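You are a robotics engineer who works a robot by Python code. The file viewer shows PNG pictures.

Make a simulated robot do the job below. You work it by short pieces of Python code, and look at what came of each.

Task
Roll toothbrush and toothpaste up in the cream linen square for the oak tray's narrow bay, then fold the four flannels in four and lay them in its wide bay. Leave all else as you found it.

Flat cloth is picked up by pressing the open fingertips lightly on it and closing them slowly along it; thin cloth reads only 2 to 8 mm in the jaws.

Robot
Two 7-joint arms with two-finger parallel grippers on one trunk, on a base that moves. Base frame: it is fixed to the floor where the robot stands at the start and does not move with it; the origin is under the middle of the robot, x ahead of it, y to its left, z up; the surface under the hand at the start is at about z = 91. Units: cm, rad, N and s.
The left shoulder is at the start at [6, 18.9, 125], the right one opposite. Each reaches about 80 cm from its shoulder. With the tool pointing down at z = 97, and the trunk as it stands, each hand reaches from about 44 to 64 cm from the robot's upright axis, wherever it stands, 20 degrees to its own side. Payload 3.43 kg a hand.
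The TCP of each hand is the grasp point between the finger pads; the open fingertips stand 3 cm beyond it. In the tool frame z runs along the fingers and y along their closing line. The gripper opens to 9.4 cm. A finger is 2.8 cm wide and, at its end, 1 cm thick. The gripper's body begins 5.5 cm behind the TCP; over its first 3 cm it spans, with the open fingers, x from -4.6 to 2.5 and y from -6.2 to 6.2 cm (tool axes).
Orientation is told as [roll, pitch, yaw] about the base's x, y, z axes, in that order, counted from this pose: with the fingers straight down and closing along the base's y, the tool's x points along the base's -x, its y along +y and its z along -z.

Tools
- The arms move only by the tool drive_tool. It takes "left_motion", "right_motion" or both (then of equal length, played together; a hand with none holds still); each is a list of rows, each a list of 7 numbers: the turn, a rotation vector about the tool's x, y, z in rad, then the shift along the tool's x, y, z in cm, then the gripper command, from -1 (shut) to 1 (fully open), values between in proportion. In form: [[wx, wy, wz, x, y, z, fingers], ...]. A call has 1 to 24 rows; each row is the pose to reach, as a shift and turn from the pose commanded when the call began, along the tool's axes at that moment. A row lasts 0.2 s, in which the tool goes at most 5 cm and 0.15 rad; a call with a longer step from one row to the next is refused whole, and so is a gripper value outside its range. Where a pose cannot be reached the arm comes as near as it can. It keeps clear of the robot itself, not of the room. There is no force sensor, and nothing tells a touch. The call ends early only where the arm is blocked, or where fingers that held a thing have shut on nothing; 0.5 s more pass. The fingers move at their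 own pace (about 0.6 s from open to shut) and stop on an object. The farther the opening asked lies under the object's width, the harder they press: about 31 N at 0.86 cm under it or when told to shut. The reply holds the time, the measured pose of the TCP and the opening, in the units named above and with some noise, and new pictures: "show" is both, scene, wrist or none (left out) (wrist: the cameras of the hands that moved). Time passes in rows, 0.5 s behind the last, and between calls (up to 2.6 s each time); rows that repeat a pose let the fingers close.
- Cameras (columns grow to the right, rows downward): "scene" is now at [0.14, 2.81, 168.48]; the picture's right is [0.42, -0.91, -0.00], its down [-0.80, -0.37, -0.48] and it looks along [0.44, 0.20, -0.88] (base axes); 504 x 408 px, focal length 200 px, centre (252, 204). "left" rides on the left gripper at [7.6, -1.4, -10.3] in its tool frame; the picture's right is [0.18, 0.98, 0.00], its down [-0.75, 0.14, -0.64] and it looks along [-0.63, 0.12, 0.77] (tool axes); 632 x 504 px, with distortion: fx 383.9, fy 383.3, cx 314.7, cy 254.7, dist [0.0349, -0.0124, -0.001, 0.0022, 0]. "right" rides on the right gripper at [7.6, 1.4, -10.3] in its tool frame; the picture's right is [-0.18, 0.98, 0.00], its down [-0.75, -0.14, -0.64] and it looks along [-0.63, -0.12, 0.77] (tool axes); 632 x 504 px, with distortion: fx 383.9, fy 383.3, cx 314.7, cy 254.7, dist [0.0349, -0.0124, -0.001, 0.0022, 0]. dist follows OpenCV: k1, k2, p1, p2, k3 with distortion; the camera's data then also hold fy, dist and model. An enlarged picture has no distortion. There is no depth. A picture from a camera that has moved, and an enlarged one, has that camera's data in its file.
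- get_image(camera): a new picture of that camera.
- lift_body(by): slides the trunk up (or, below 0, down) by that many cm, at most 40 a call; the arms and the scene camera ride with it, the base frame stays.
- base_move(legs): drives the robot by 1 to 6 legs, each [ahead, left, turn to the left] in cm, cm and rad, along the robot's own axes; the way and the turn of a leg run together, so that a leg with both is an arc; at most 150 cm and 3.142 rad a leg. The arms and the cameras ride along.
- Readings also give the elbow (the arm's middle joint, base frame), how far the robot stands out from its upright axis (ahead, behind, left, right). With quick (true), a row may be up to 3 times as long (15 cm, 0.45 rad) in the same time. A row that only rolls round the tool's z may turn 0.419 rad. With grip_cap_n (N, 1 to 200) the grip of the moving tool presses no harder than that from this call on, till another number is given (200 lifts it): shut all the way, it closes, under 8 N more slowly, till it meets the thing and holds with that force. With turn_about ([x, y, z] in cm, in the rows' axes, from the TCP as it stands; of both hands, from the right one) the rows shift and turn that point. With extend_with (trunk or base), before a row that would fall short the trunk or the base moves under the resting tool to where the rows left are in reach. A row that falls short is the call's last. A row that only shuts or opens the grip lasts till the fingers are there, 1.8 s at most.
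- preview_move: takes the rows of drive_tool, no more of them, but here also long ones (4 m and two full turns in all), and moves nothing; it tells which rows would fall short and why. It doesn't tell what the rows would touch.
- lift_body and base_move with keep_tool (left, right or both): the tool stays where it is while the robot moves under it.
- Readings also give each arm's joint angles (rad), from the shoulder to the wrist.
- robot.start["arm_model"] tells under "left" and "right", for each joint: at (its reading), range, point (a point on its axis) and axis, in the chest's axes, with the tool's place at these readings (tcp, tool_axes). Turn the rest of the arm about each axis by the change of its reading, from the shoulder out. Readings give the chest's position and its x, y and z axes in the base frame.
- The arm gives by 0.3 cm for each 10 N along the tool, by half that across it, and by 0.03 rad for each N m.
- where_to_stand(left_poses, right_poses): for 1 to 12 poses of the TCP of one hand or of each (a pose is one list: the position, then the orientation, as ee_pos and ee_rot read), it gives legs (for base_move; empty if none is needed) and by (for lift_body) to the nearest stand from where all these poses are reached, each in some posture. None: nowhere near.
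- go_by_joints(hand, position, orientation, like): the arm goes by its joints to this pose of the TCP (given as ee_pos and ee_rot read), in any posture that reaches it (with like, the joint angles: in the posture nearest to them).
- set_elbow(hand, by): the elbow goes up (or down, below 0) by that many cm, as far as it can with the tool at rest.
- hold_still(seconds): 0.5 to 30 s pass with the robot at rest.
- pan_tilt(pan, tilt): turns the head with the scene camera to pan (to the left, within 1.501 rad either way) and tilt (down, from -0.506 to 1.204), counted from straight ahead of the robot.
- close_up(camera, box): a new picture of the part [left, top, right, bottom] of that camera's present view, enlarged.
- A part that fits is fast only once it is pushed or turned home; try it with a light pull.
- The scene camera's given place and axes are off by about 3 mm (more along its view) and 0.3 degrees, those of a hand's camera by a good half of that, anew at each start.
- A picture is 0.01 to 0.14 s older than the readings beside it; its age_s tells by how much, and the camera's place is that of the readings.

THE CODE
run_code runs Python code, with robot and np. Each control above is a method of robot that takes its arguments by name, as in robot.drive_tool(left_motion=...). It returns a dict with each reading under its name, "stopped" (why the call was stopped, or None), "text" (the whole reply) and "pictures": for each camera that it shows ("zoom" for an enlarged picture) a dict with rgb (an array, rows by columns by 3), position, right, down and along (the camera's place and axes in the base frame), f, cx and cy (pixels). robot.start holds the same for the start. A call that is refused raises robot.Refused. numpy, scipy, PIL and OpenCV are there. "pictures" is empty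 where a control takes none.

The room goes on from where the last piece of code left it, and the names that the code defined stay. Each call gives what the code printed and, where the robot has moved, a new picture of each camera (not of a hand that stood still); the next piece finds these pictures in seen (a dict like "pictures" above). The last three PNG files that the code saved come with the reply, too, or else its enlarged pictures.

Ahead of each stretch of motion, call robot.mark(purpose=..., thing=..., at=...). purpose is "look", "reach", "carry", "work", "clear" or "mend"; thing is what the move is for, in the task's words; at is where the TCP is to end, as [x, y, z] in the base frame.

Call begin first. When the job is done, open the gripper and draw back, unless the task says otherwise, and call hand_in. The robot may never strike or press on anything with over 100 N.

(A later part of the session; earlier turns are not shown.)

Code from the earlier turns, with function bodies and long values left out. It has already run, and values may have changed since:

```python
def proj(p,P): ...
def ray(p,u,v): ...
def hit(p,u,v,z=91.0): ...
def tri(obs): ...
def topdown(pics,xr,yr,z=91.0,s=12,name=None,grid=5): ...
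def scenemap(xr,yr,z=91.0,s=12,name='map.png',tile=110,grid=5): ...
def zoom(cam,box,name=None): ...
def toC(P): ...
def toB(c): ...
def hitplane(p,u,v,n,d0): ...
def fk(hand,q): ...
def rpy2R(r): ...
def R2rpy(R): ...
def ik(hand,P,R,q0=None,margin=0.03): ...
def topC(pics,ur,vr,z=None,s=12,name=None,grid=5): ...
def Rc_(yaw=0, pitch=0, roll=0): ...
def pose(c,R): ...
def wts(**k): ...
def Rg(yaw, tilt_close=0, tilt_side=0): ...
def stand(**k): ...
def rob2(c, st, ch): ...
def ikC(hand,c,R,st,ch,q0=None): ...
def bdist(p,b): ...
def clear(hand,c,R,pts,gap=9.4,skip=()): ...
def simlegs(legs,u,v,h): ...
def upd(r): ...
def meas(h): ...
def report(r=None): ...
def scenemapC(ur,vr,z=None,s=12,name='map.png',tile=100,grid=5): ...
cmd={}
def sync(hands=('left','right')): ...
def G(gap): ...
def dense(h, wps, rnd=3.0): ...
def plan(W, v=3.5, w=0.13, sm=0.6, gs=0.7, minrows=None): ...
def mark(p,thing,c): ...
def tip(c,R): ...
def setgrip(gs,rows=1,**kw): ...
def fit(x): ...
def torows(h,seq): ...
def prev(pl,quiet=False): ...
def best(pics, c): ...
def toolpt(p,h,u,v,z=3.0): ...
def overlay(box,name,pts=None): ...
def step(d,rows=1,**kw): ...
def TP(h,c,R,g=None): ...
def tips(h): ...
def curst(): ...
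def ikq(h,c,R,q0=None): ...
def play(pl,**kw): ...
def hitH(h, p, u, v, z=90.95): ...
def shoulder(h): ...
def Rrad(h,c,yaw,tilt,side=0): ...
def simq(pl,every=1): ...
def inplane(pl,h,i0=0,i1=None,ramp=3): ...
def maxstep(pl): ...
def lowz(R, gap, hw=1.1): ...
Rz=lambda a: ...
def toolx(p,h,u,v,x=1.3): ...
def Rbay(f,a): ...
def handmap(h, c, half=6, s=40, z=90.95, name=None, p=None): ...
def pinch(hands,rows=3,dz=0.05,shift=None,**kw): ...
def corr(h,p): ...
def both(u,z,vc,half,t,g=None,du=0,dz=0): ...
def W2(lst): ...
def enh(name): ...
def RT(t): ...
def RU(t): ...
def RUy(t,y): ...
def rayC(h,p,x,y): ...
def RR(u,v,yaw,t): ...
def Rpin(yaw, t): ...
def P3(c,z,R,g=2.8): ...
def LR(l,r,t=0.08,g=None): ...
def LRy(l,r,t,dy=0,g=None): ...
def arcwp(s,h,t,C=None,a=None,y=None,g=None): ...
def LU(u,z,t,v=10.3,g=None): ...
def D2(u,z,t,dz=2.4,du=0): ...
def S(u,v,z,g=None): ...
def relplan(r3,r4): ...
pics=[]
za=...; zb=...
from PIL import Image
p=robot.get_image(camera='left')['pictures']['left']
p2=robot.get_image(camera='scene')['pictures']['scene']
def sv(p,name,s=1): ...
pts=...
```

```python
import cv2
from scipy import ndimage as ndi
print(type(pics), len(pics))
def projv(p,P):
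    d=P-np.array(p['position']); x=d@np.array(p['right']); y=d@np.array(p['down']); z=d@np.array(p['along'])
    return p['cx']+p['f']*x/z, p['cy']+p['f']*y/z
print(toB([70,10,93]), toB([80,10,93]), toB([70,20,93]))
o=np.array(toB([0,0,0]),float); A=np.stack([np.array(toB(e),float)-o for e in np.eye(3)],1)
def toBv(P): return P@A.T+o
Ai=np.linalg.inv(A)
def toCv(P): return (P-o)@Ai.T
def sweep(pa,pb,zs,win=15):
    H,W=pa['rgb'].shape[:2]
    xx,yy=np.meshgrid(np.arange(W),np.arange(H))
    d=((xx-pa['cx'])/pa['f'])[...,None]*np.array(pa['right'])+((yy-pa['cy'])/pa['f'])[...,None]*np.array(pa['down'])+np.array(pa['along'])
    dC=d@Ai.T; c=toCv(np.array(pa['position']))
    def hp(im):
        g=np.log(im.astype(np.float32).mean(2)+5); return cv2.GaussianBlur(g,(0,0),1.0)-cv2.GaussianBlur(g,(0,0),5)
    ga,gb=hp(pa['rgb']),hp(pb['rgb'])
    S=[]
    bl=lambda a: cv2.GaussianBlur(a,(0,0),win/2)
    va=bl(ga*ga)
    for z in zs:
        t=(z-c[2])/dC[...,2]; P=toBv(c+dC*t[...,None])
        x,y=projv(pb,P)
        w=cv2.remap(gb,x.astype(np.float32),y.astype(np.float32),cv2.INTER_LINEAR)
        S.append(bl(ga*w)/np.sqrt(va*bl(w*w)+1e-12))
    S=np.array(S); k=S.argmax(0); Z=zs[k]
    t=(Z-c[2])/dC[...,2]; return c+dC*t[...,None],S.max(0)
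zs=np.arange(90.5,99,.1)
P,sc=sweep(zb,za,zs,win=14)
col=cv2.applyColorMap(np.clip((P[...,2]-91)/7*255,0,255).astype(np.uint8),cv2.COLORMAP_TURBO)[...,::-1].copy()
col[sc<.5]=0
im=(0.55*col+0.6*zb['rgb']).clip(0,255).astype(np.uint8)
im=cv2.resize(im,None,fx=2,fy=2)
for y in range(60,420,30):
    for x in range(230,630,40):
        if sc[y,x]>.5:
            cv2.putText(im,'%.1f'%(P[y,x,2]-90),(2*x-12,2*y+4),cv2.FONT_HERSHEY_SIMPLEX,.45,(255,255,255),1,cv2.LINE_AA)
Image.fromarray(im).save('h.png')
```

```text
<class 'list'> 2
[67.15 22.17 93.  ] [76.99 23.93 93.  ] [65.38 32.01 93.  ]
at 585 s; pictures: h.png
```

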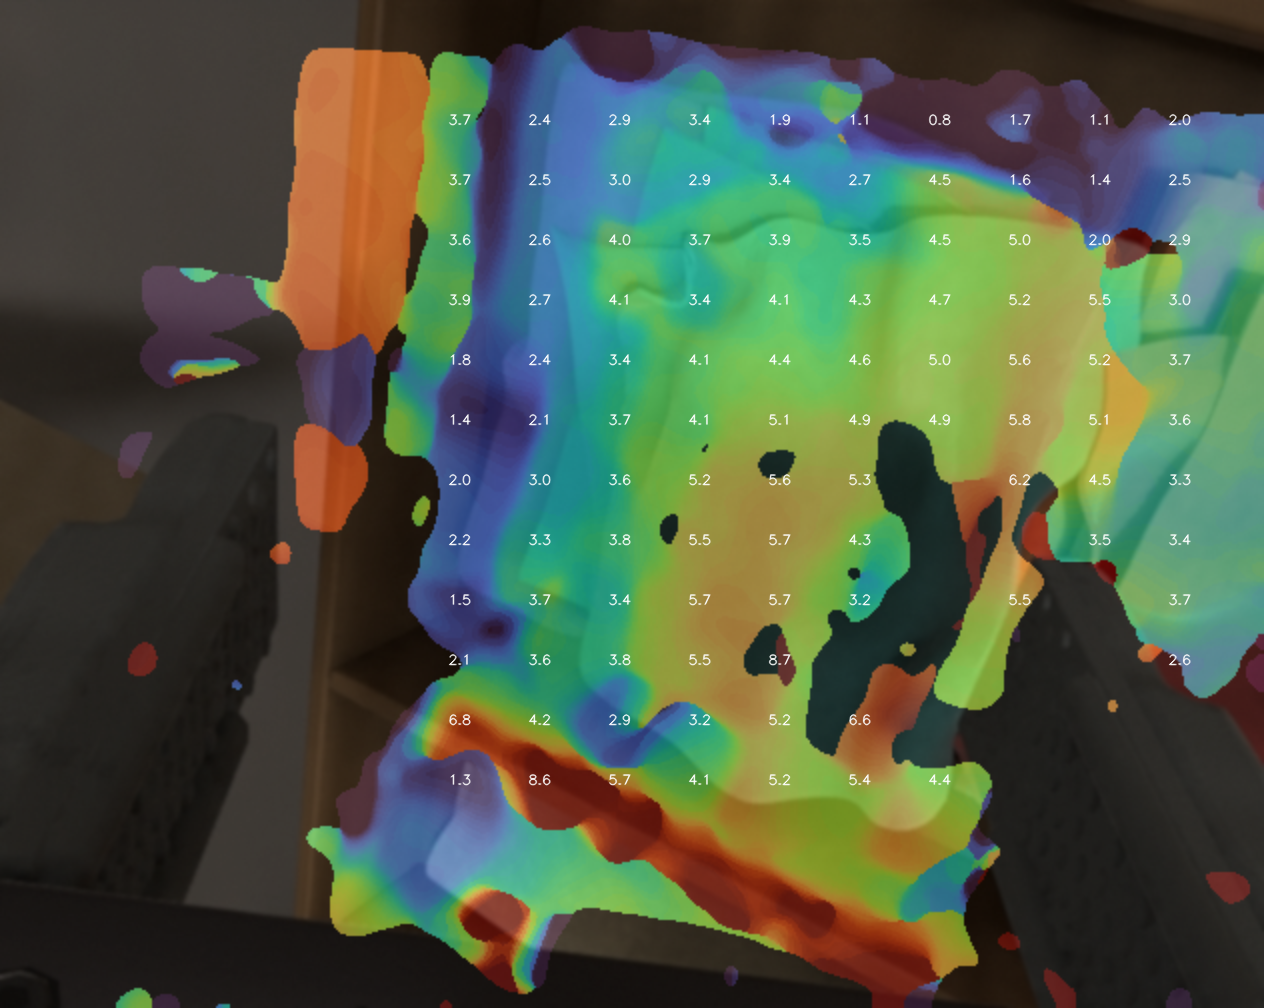

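```python
print(LU(72.5,104.5,.55,9.5,g=G(0)), G(0), G(9.2))
W={'left':[LU(72.3,100.5,.56,13.0,g=-1),LU(72.4,97.5,.58,14.3,g=-1),LU(73.2,96.0,.59,14.5,g=-1),LU(74.9,94.1,.6,14.5,g=-1)]}
pl=plan(W,v=1.6,w=.1)
prev(pl)
```

```text
(array([ 71.8 ,   9.74, 107.29]), array([[ 0.15, -0.84,  0.52],
       [-0.98, -0.17,  0.01],
       [ 0.08, -0.52, -0.85]]), -1.0) -1.0 0.957446808510638
10 rows: every row is in reach
at 585 s; pictures: scene
```

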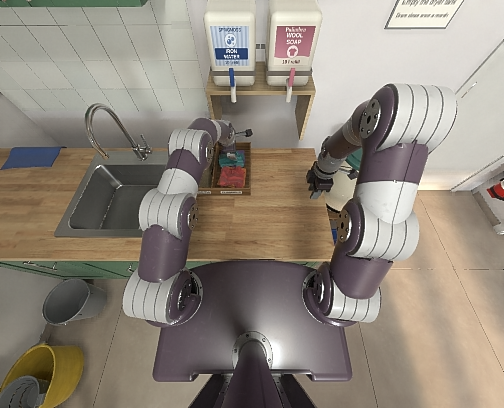

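```python
pl=plan(W,v=1.3,w=.1)
mark('work','teal flannel: smooth the fold flat',[73.2,14.5,96.6])
play(pl)
report(); print(tips('left'))
zc=zoom('left',[150,10,556,334],'z1.png')
```

```text
left 12 rows; err [ 0.04 -0.01 -0.03] rot 0.005 gap 0.0 J5,6,7 [-0.002, 0.272, 1.646]
t=588.0 stop=None base=[1.93 0.68],-0.003 chest z=129.06
 left: [74.1  14.61 96.78] z[ 0.56 -0.04 -0.83] x[-0.02 -1.    0.04] gap 0.0 q[-0.08  1.41  0.13  0.73 -0.    0.27  1.65] el[ 39.44  17.23 128.68]
 right: [ 43.92 -22.06 111.98] z[ 0.    0.01 -1.  ] x[ 0. -1. -0.] gap 2.69 q[ 0.12  0.51  0.06  2.05  0.01  0.51 -1.7 ] el[ 27.14 -20.3  154.38]
[74.93 14.48 94.07]
at 588 s; pictures: scene, left, z1.png
```

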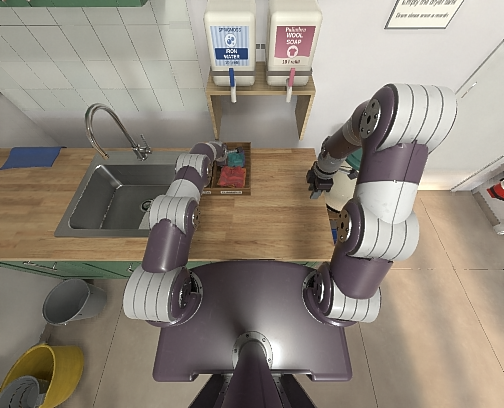

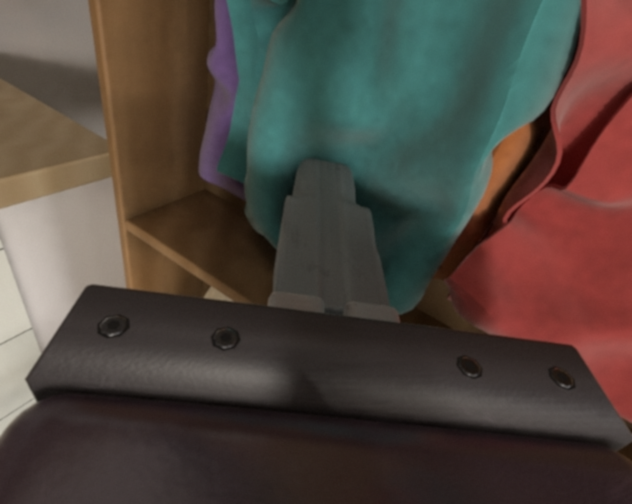

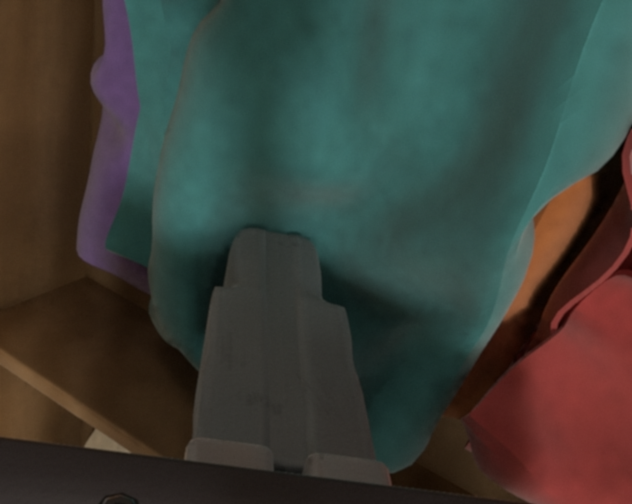

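```python
mark('work','teal flannel: smooth the fold flat',[69.5,13.5,103])
pl=plan({'left':[LU(75.3,93.8,.6,14.5,g=-1),LU(74.9,95.5,.6,14.5,g=-1),LU(73.2,99,.58,13.5,g=-1),LU(71.5,100.5,.56,12,g=-1)]},v=2,w=.1,sm=.3)
play(pl)
report(); print(tips('left'))
zc=corr('left',zoom('left',[110,0,556,356],'z1.png'))
```

```text
left 6 rows; err [-0.01 -0.04 -0.08] rot 0.004 gap 0.0 J5,6,7 [-0.024, 0.237, 1.712]
t=589.7 stop=None base=[1.93 0.68],-0.003 chest z=129.05
 left: [ 70.75  12.14 103.19] z[ 0.53 -0.06 -0.85] x[-0.02 -1.    0.06] gap 0.0 q[-0.12  1.08  0.24  1.02 -0.02  0.24  1.71] el[ 37.92  16.08 137.1 ]
 right: [ 43.93 -22.07 111.98] z[ 0.    0.01 -1.  ] x[ 0. -1. -0.] gap 2.69 q[ 0.12  0.52  0.06  2.05  0.01  0.51 -1.7 ] el[ 27.14 -20.3  154.38]
[ 71.49  11.97 100.42]
at 590 s; pictures: scene, left, z1.png
```

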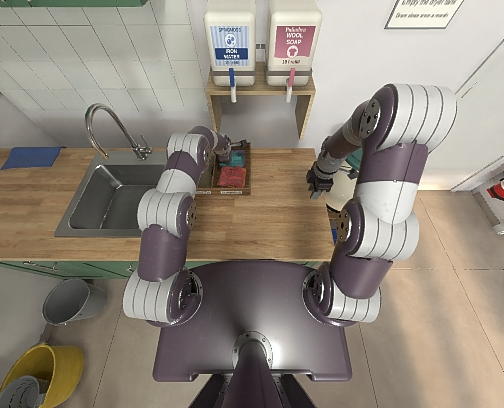

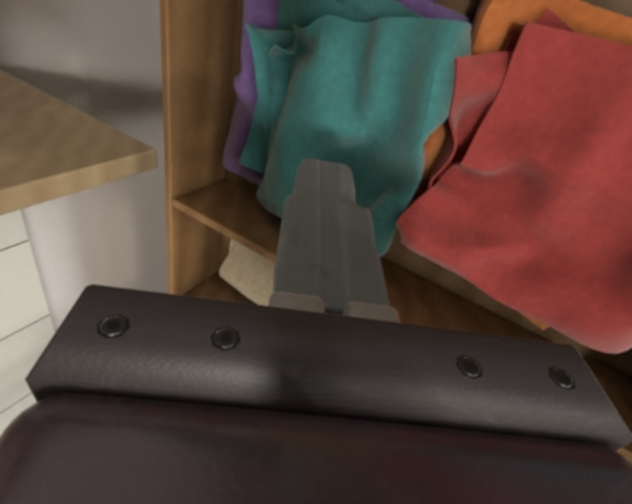

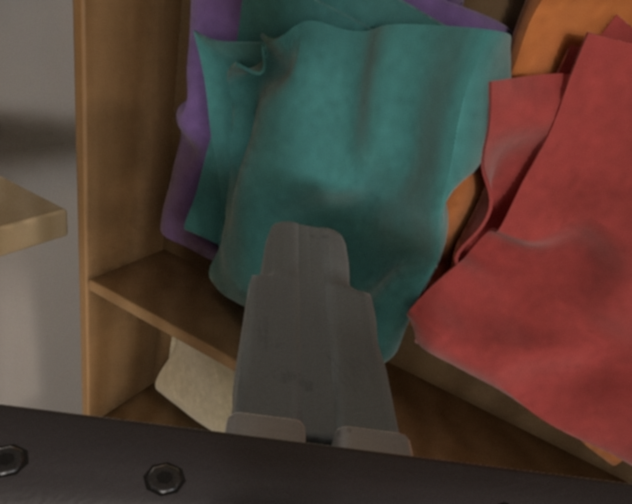

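```python
mark('work','teal flannel: pat the spine flat',[69.6,14.4,96.6])
pl=plan({'left':[LU(70.9,97.8,.56,14.2,g=-1),LU(71.2,94.0,.56,14.4,g=-1)]},v=1.6,w=.1,sm=.3)
play(pl)
z_=zoom('left',[110,0,556,356],'z0.png')
pl=plan({'left':[LU(71.0,96.5,.56,14.2,g=-1),LU(70.8,100.5,.55,11,g=-1),LU(70.8,101.5,.55,9.5,g=-1)]},v=2.2,w=.1,sm=.3)
play(pl)
print(tips('left'))
zd=corr('left',zoom('left',[110,0,556,356],'z1.png'))
```

```text
left 6 rows; err [ 0.01 -0.03 -0.03] rot 0.006 gap 0.0 J5,6,7 [0.002, 0.166, 1.646]
left 5 rows; err [ 0.01 -0.06 -0.04] rot 0.005 gap 0.0 J5,6,7 [-0.01, 0.267, 1.738]
[ 70.8    9.45 101.46]
at 593 s; pictures: scene, left, z0.png, z1.png
```

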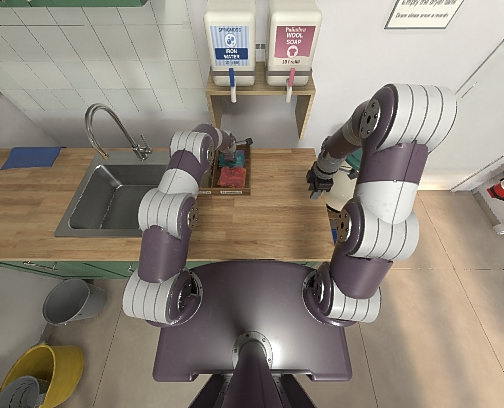

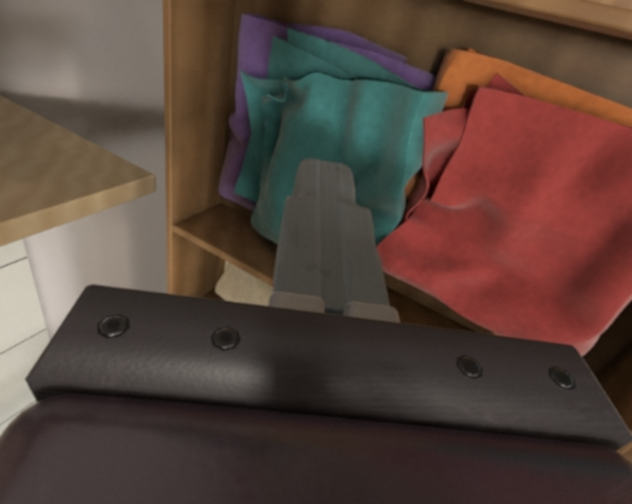

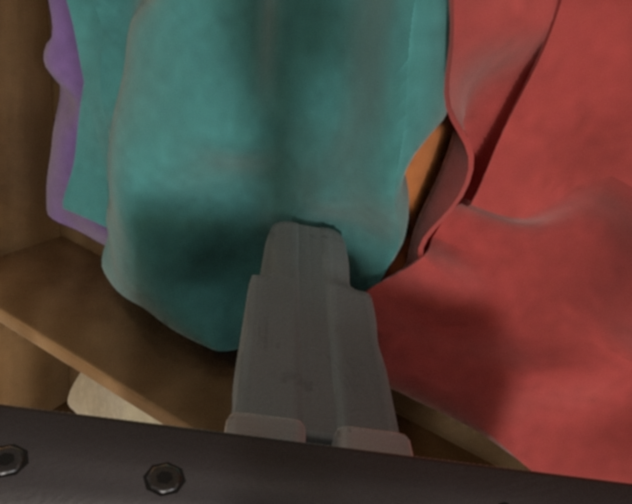

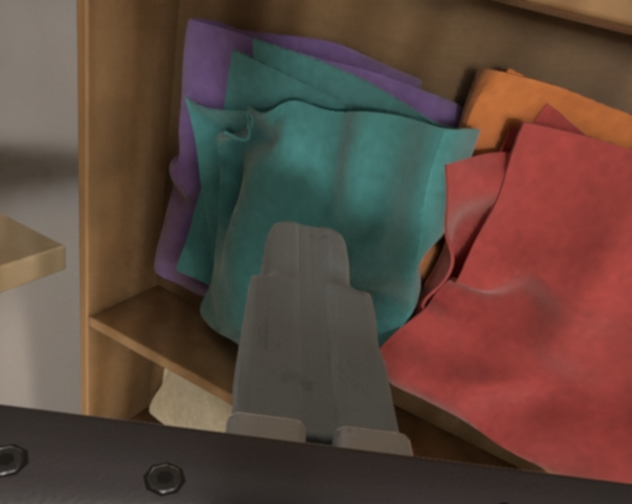

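```python
mark('clear','flannels in the wide bay',[66,9.7,108.5])
pl=plan({'left':[LU(70.6,105,.55,9.5,g=1)]},v=1.3,w=.1,sm=.3)
play(pl)
ze=corr('left',zoom('left',[130,0,596,372],'z0.png'))
pl=plan({'left':[LU(66.6,106,.52,9.5,g=1)]},v=2.2,w=.1,sm=.3)
play(pl)
zf=corr('left',zoom('left',[130,0,596,372],'z1.png'))
def hmap(pa,pb,name,x0=120):
    P,sc=sweep(pa,pb,zs,win=12)
    col=cv2.applyColorMap(np.clip((P[...,2]-91)/7*255,0,255).astype(np.uint8),cv2.COLORMAP_TURBO)[...,::-1].copy()
    col[sc<.5]=0
    im=(0.35*col+0.9*pa['rgb']).clip(0,255).astype(np.uint8)
    im=cv2.resize(im,None,fx=2,fy=2)
    for y in range(40,460,20):
        for x in range(x0,630,25):
            if sc[y,x]>.55:
                cv2.putText(im,'%.1f'%(P[y,x,2]-90),(2*x-12,2*y+4),cv2.FONT_HERSHEY_SIMPLEX,.42,(255,255,255),1,cv2.LINE_AA)
    Image.fromarray(im).save(name); return P,sc
P,sc=hmap(ze,zf,'h.png')
```

```text
left 4 rows; err [ 0.02 -0.07  0.01] rot 0.004 gap 9.41 J5,6,7 [-0.014, 0.304, 1.742]
left 3 rows; err [-0.    0.01 -0.05] rot 0.005 gap 9.41 J5,6,7 [-0.023, 0.237, 1.761]
at 595 s; pictures: scene, left, z0.png, z1.png, h.png
```

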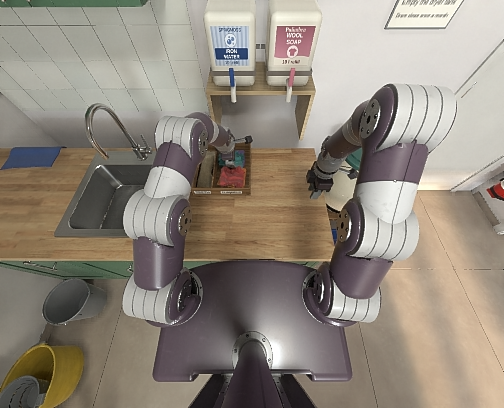

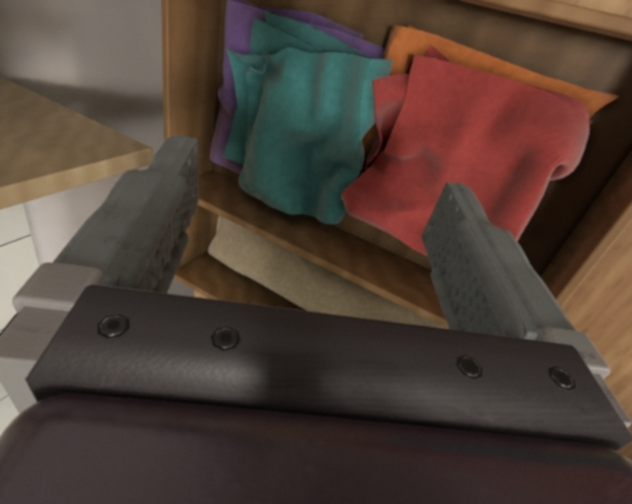

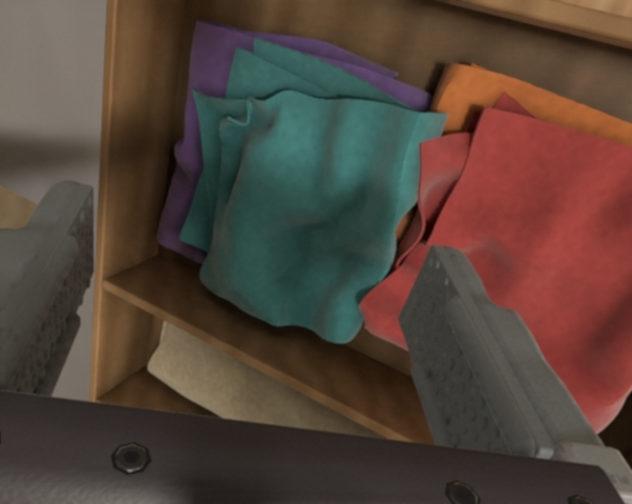

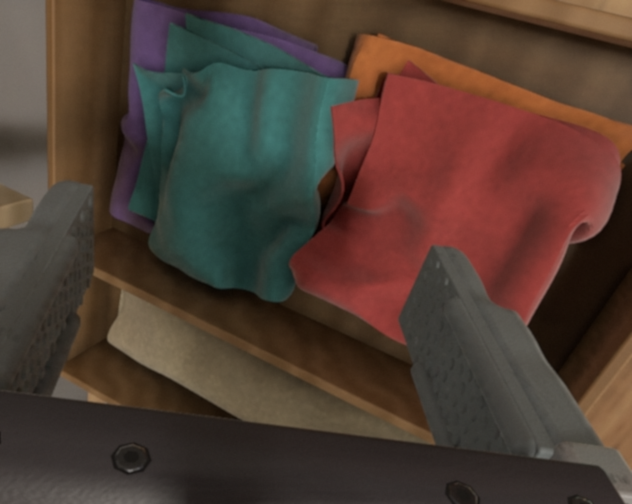

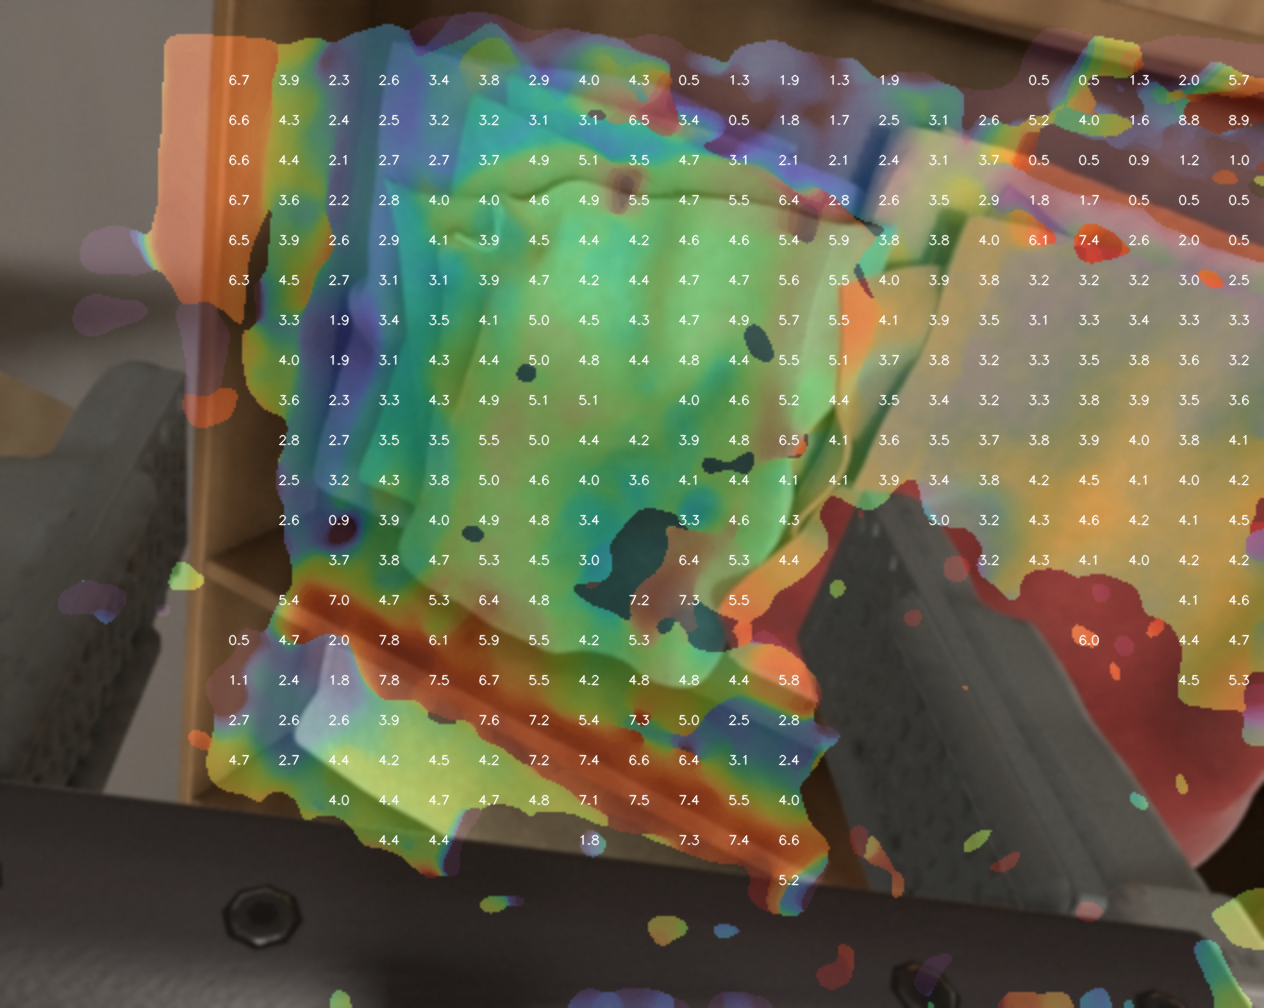

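```python
zg=corr('left',zoom('left',[320,10,632,260],'z0.png'))
Image.fromarray(zg['rgb']).resize((1264,1008),Image.LANCZOS).save('z0.png')
zs_=zoom('scene',[195,135,265,200],'z1.png')
```

```text
at 595 s; pictures: z0.png, z1.png
```

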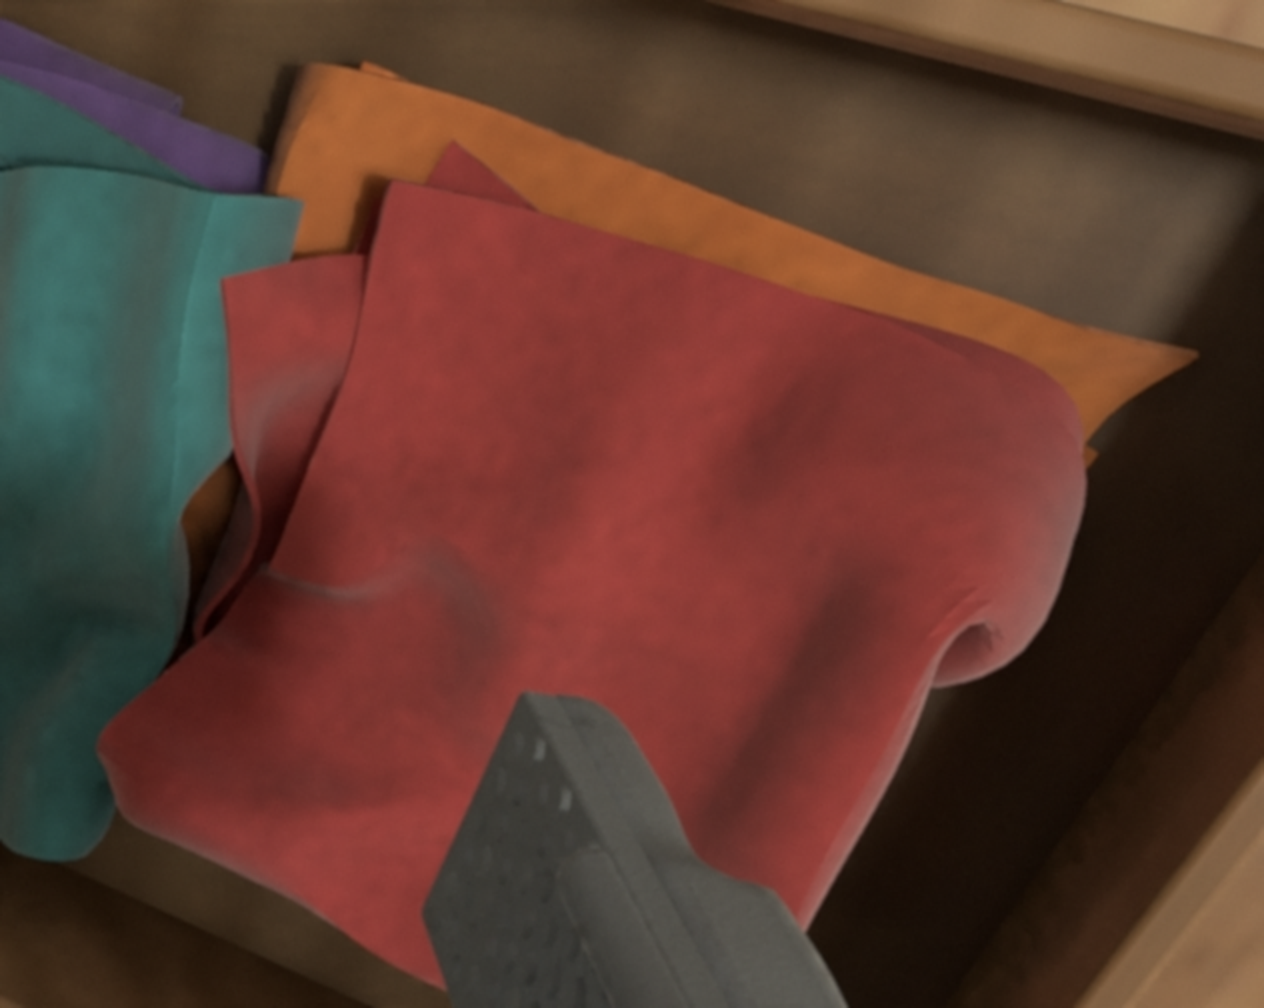

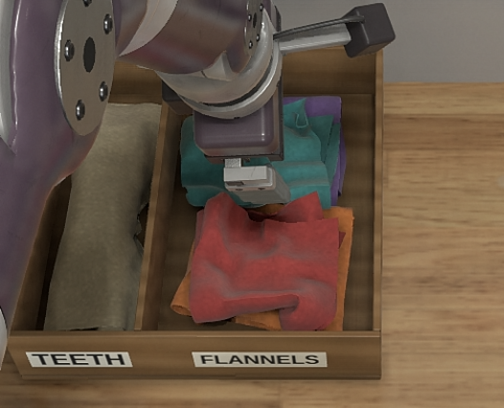

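```python
zsc=zoom('scene',[212,160,256,196],'z1.png')
Image.fromarray(zsc['rgb']).resize((1008,816),Image.LANCZOS).save('z1.png')
for k,(a,b) in {'dent':((970,622),(298,301)),'top corner':((390,182),(338,221)),'L corner':((103,745),(222,192)),'orange tip':((1197,354),(342,332))}.items():
    r=tri([(zg,a[0]/2,a[1]/2),(zs_,b[0],b[1])]); print(k,np.round(toC(r[0]),1),r[1])
```

```text
dent [58.4  7.9 95.7] [array([ 3.1, -4.1]), array([-1.5, -0.3])]
top corner [67.9  5.2 93.3] [array([ 1.9, -4.7]), array([-1.6, -0.2])]
L corner [69.2 14.3 95.5] [array([ 2.2, -1.8]), array([-0.9, -0.8])]
orange tip [57.4  4.6 93. ] [array([ 2. , -3.1]), array([-1., -0.])]
at 595 s; pictures: z1.png
```

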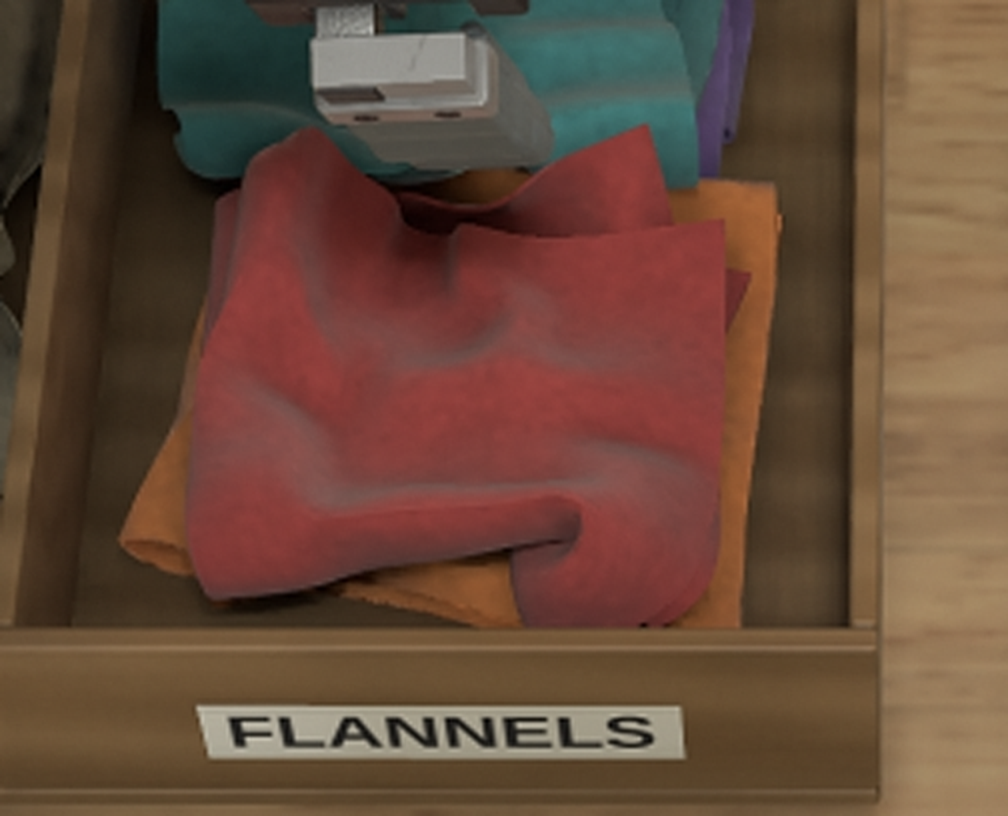

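```python
mark('work','red flannel: pat the fold flat',[66.5,14.2,96.5])
pl=plan({'left':[LU(67.2,101,.52,13,g=-1),LU(67.6,97.2,.52,14.2,g=-1),LU(68.0,93.8,.52,14.3,g=-1)]},v=1.6,w=.1,sm=.3)
prev(pl); play(pl)
z_=zoom('left',[110,0,556,356],'z0.png')
mark('work','red flannel: pat the spine flat',[58,10.8,96.6])
pl=plan({'left':[LU(67.4,96.5,.51,14.2,g=-1),LU(64.5,99,.46,12.8,g=-1),LU(60.5,98.5,.40,11,g=-1),LU(59.7,96.3,.39,10.8,g=-1),LU(59.0,93.9,.38,10.8,g=-1)]},v=1.8,w=.1,sm=.4)
prev(pl); play(pl)
print(tips('left'))
z_=zoom('left',[110,0,556,356],'z1.png')
```

```text
10 rows: every row is in reach
left 10 rows; err [0.04 0.   0.01] rot 0.007 gap 0.0 J5,6,7 [0.033, 0.117, 1.621]
10 rows: every row is in reach
left 10 rows; err [-0.06 -0.03 -0.05] rot 0.002 gap 0.0 J5,6,7 [-0.017, 0.051, 1.756]
[58.95 10.77 93.86]
at 600 s; pictures: scene, left, z0.png, z1.png
```

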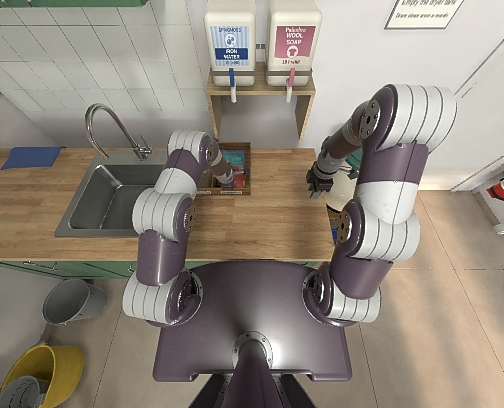

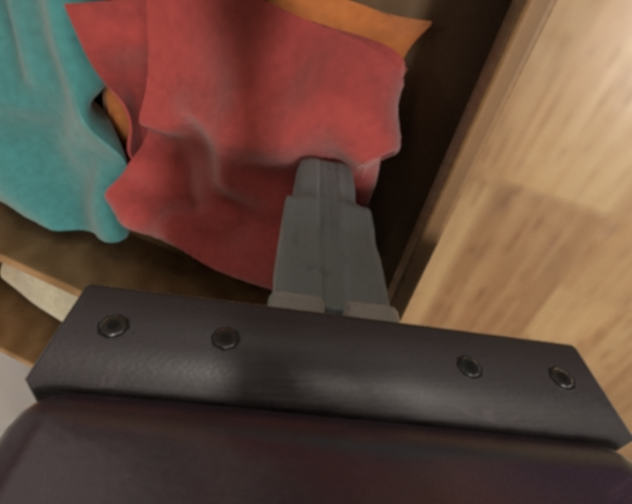

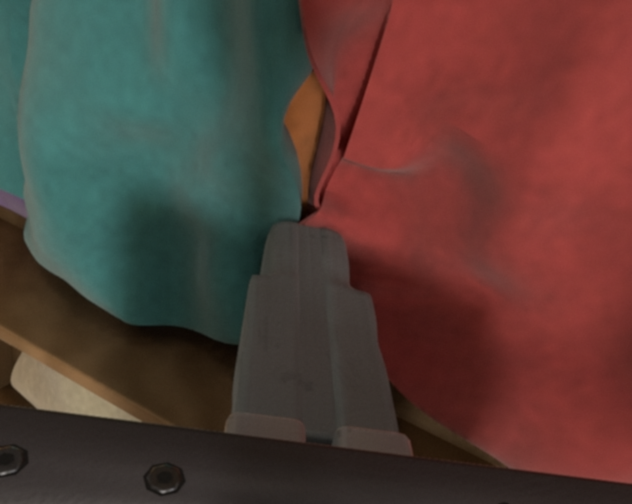

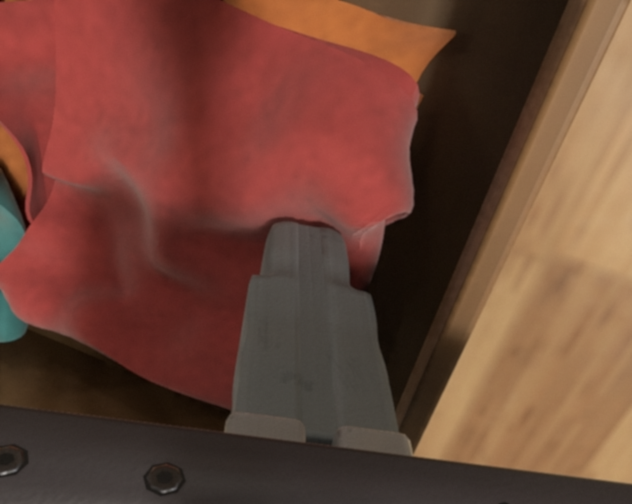

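```python
mark('clear','flannels in the wide bay',[59,10,109])
pl=plan({'left':[LU(59.0,97,.38,10.8,g=-1),LU(59.5,101,.38,10.5,g=-1),LU(60.5,106,.38,10,g=1)]},v=2.2,w=.1,sm=.3)
play(pl)
zh=corr('left',zoom('left',[60,0,526,372],'z0.png'))
zsc=zoom('scene',[200,140,262,196],'z1.png')
Image.fromarray(zsc['rgb']).resize((1008,816),Image.LANCZOS).save('z1.png')
Image.fromarray(zh['rgb']).resize((1264,1008),Image.LANCZOS).save('z0.png')
```

```text
left 7 rows; err [-0.07 -0.04  0.05] rot 0.004 gap 9.34 J5,6,7 [-0.021, 0.304, 1.772]
at 602 s; pictures: scene, left, z1.png, z0.png
```

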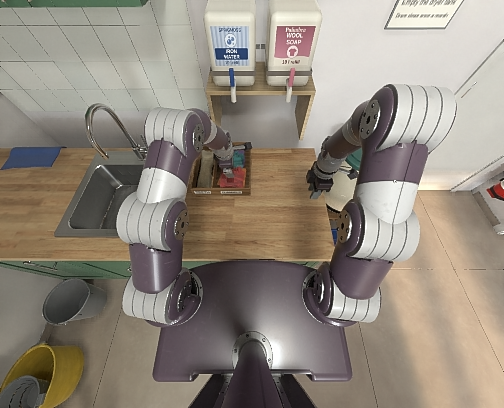

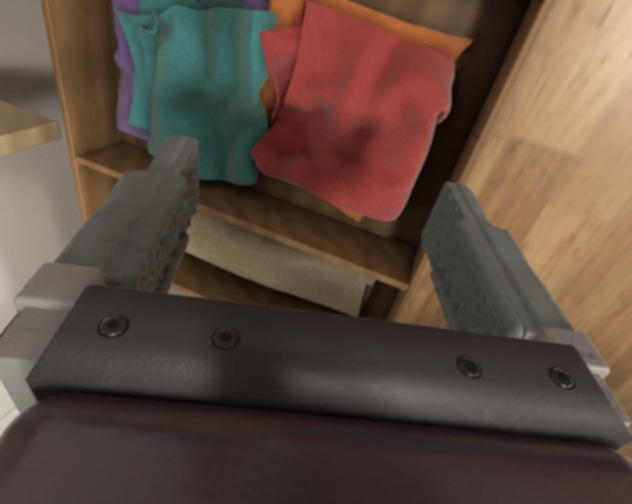

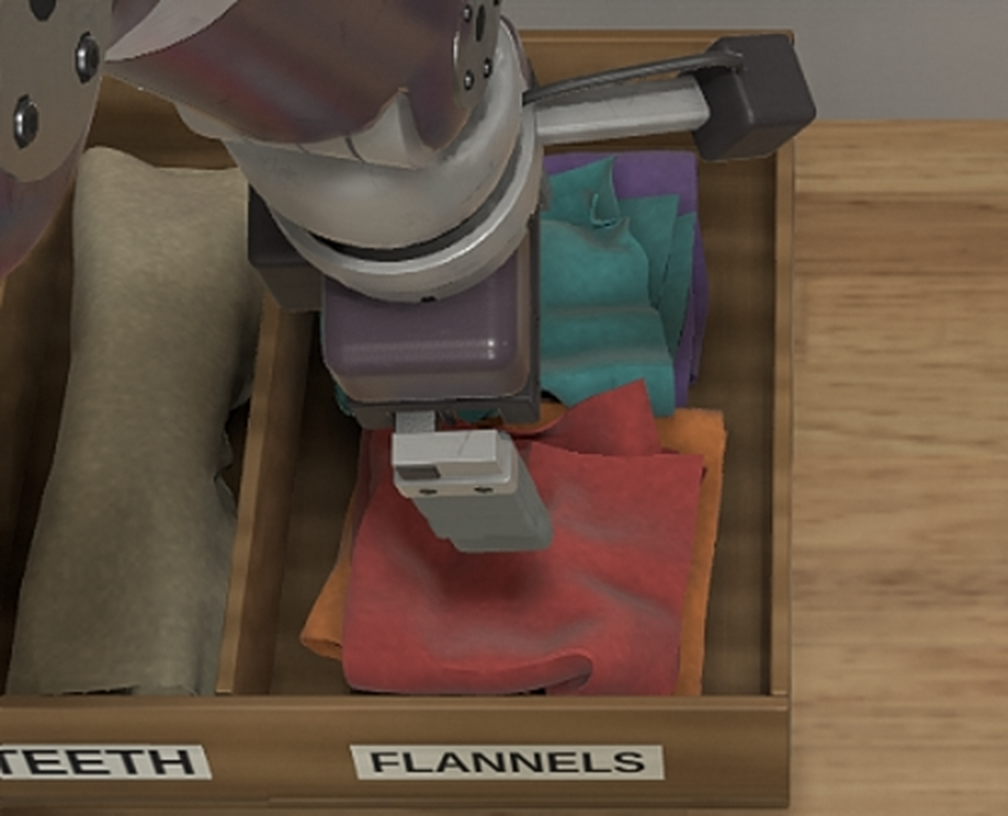

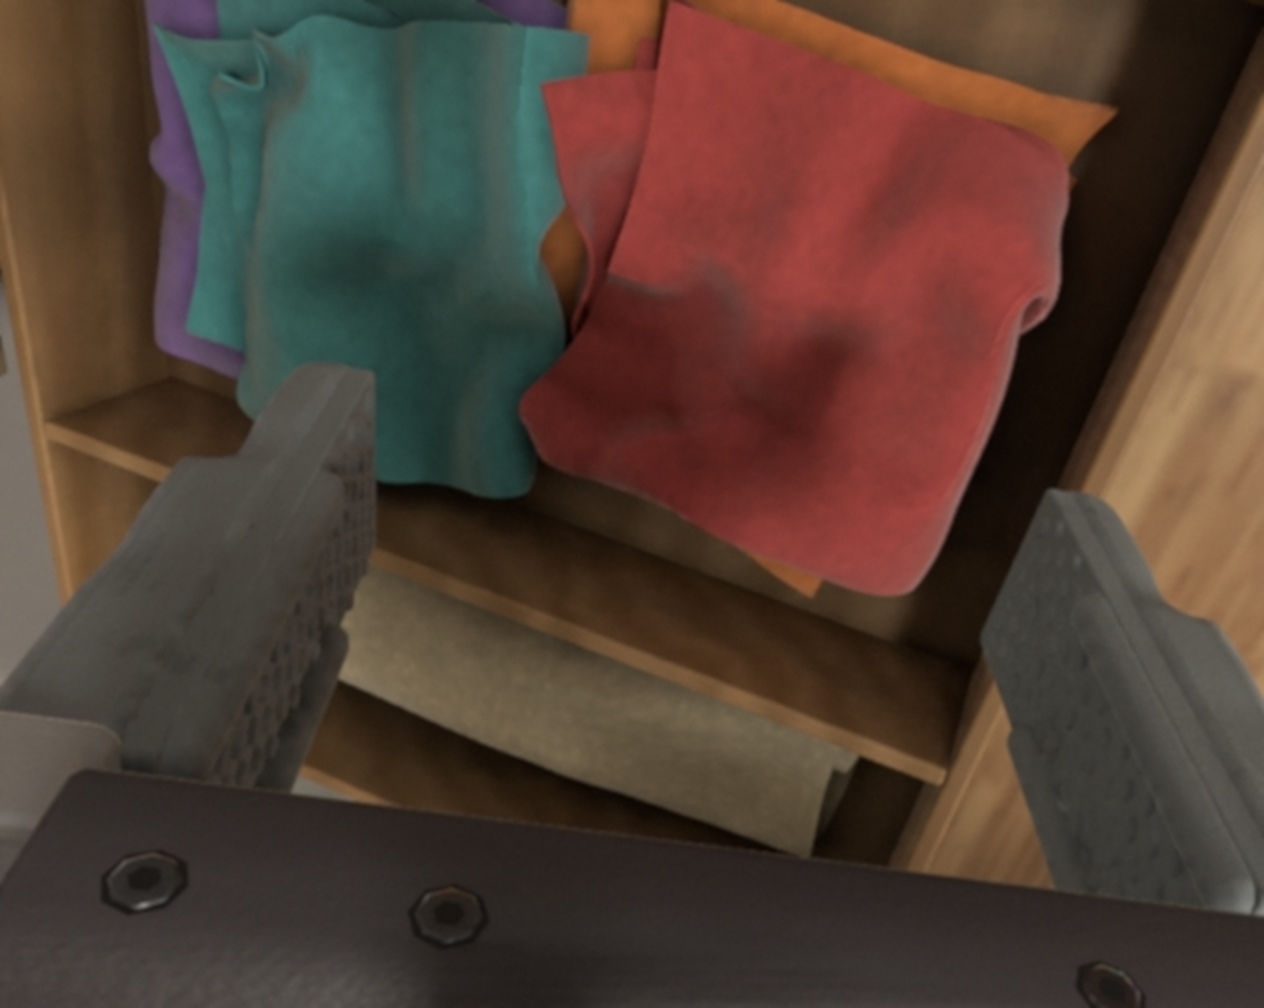

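```python
mark('clear','oak tray',[45,27,114])
Pr,Rr=cmd['right'][0],cmd['right'][1]
pl=plan({'left':[LU(55,109,.25,16,g=1),LU(45,111,.08,27,g=1)]},v=3.5,w=.12,sm=.6)
prev(pl)
print(type(pl), {k:len(v) for k,v in pl.items()} if isinstance(pl,dict) else len(pl))
print(type(cmd['right']), pl['left'][0] if isinstance(pl,dict) else pl[0])
```

```text
8 rows: every row is in reach
<class 'dict'> {'left': 8}
<class 'tuple'> (array([ 56.49,  21.47, 109.54]), array([[ 0.17, -0.92,  0.35],
       [-0.98, -0.18,  0.  ],
       [ 0.06, -0.35, -0.94]]), 1.0)
at 602 s; pictures: scene
```

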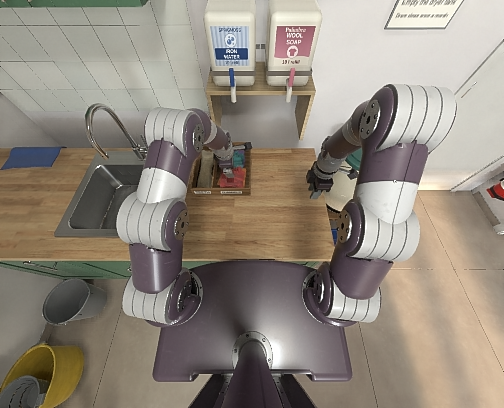

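```python
pl['right']=[(Pr,Rr,1.0)]*len(pl['left'])
play(pl); report()
zsc=zoom('scene',[185,135,260,200],'z1.png')
Image.fromarray(zsc['rgb']).resize((1008,816),Image.LANCZOS).save('z1.png')
scenemapC((52,88),(-2,32),z=94,s=26,name='map.png',grid=2,tile=60)
a=robot.start['pictures']['scene']['rgb']; b=robot.get_image(camera='scene')['pictures']['scene']['rgb']
Image.fromarray(np.vstack([a,b])).resize((756,1224),Image.LANCZOS).save('cmp.png')
```

```text
left 8 rows; err [0.04 0.01 0.01] rot 0.004 gap 9.34 J5,6,7 [0.005, 0.553, 1.375]
right 8 rows; err [-0.08 -0.04 -0.03] rot 0.006 gap 9.34 J5,6,7 [0.012, 0.518, -1.696]
t=603.7 stop=None base=[1.93 0.68],-0.003 chest z=129.09
 left: [ 45.65  26.96 114.23] z[ 0.08  0.01 -1.  ] x[ 0.   -1.   -0.01] gap 9.34 q[0.19 0.34 0.33 1.84 0.01 0.55 1.38] el[ 25.36  23.1  154.49]
 right: [ 43.92 -22.04 111.97] z[ 0.    0.01 -1.  ] x[ 0. -1. -0.] gap 9.34 q[ 0.12  0.51  0.08  2.03  0.01  0.52 -1.7 ] el[ 27.24 -20.31 154.31]
at 604 s; pictures: scene, right, left, z1.png, map.png, cmp.png
```

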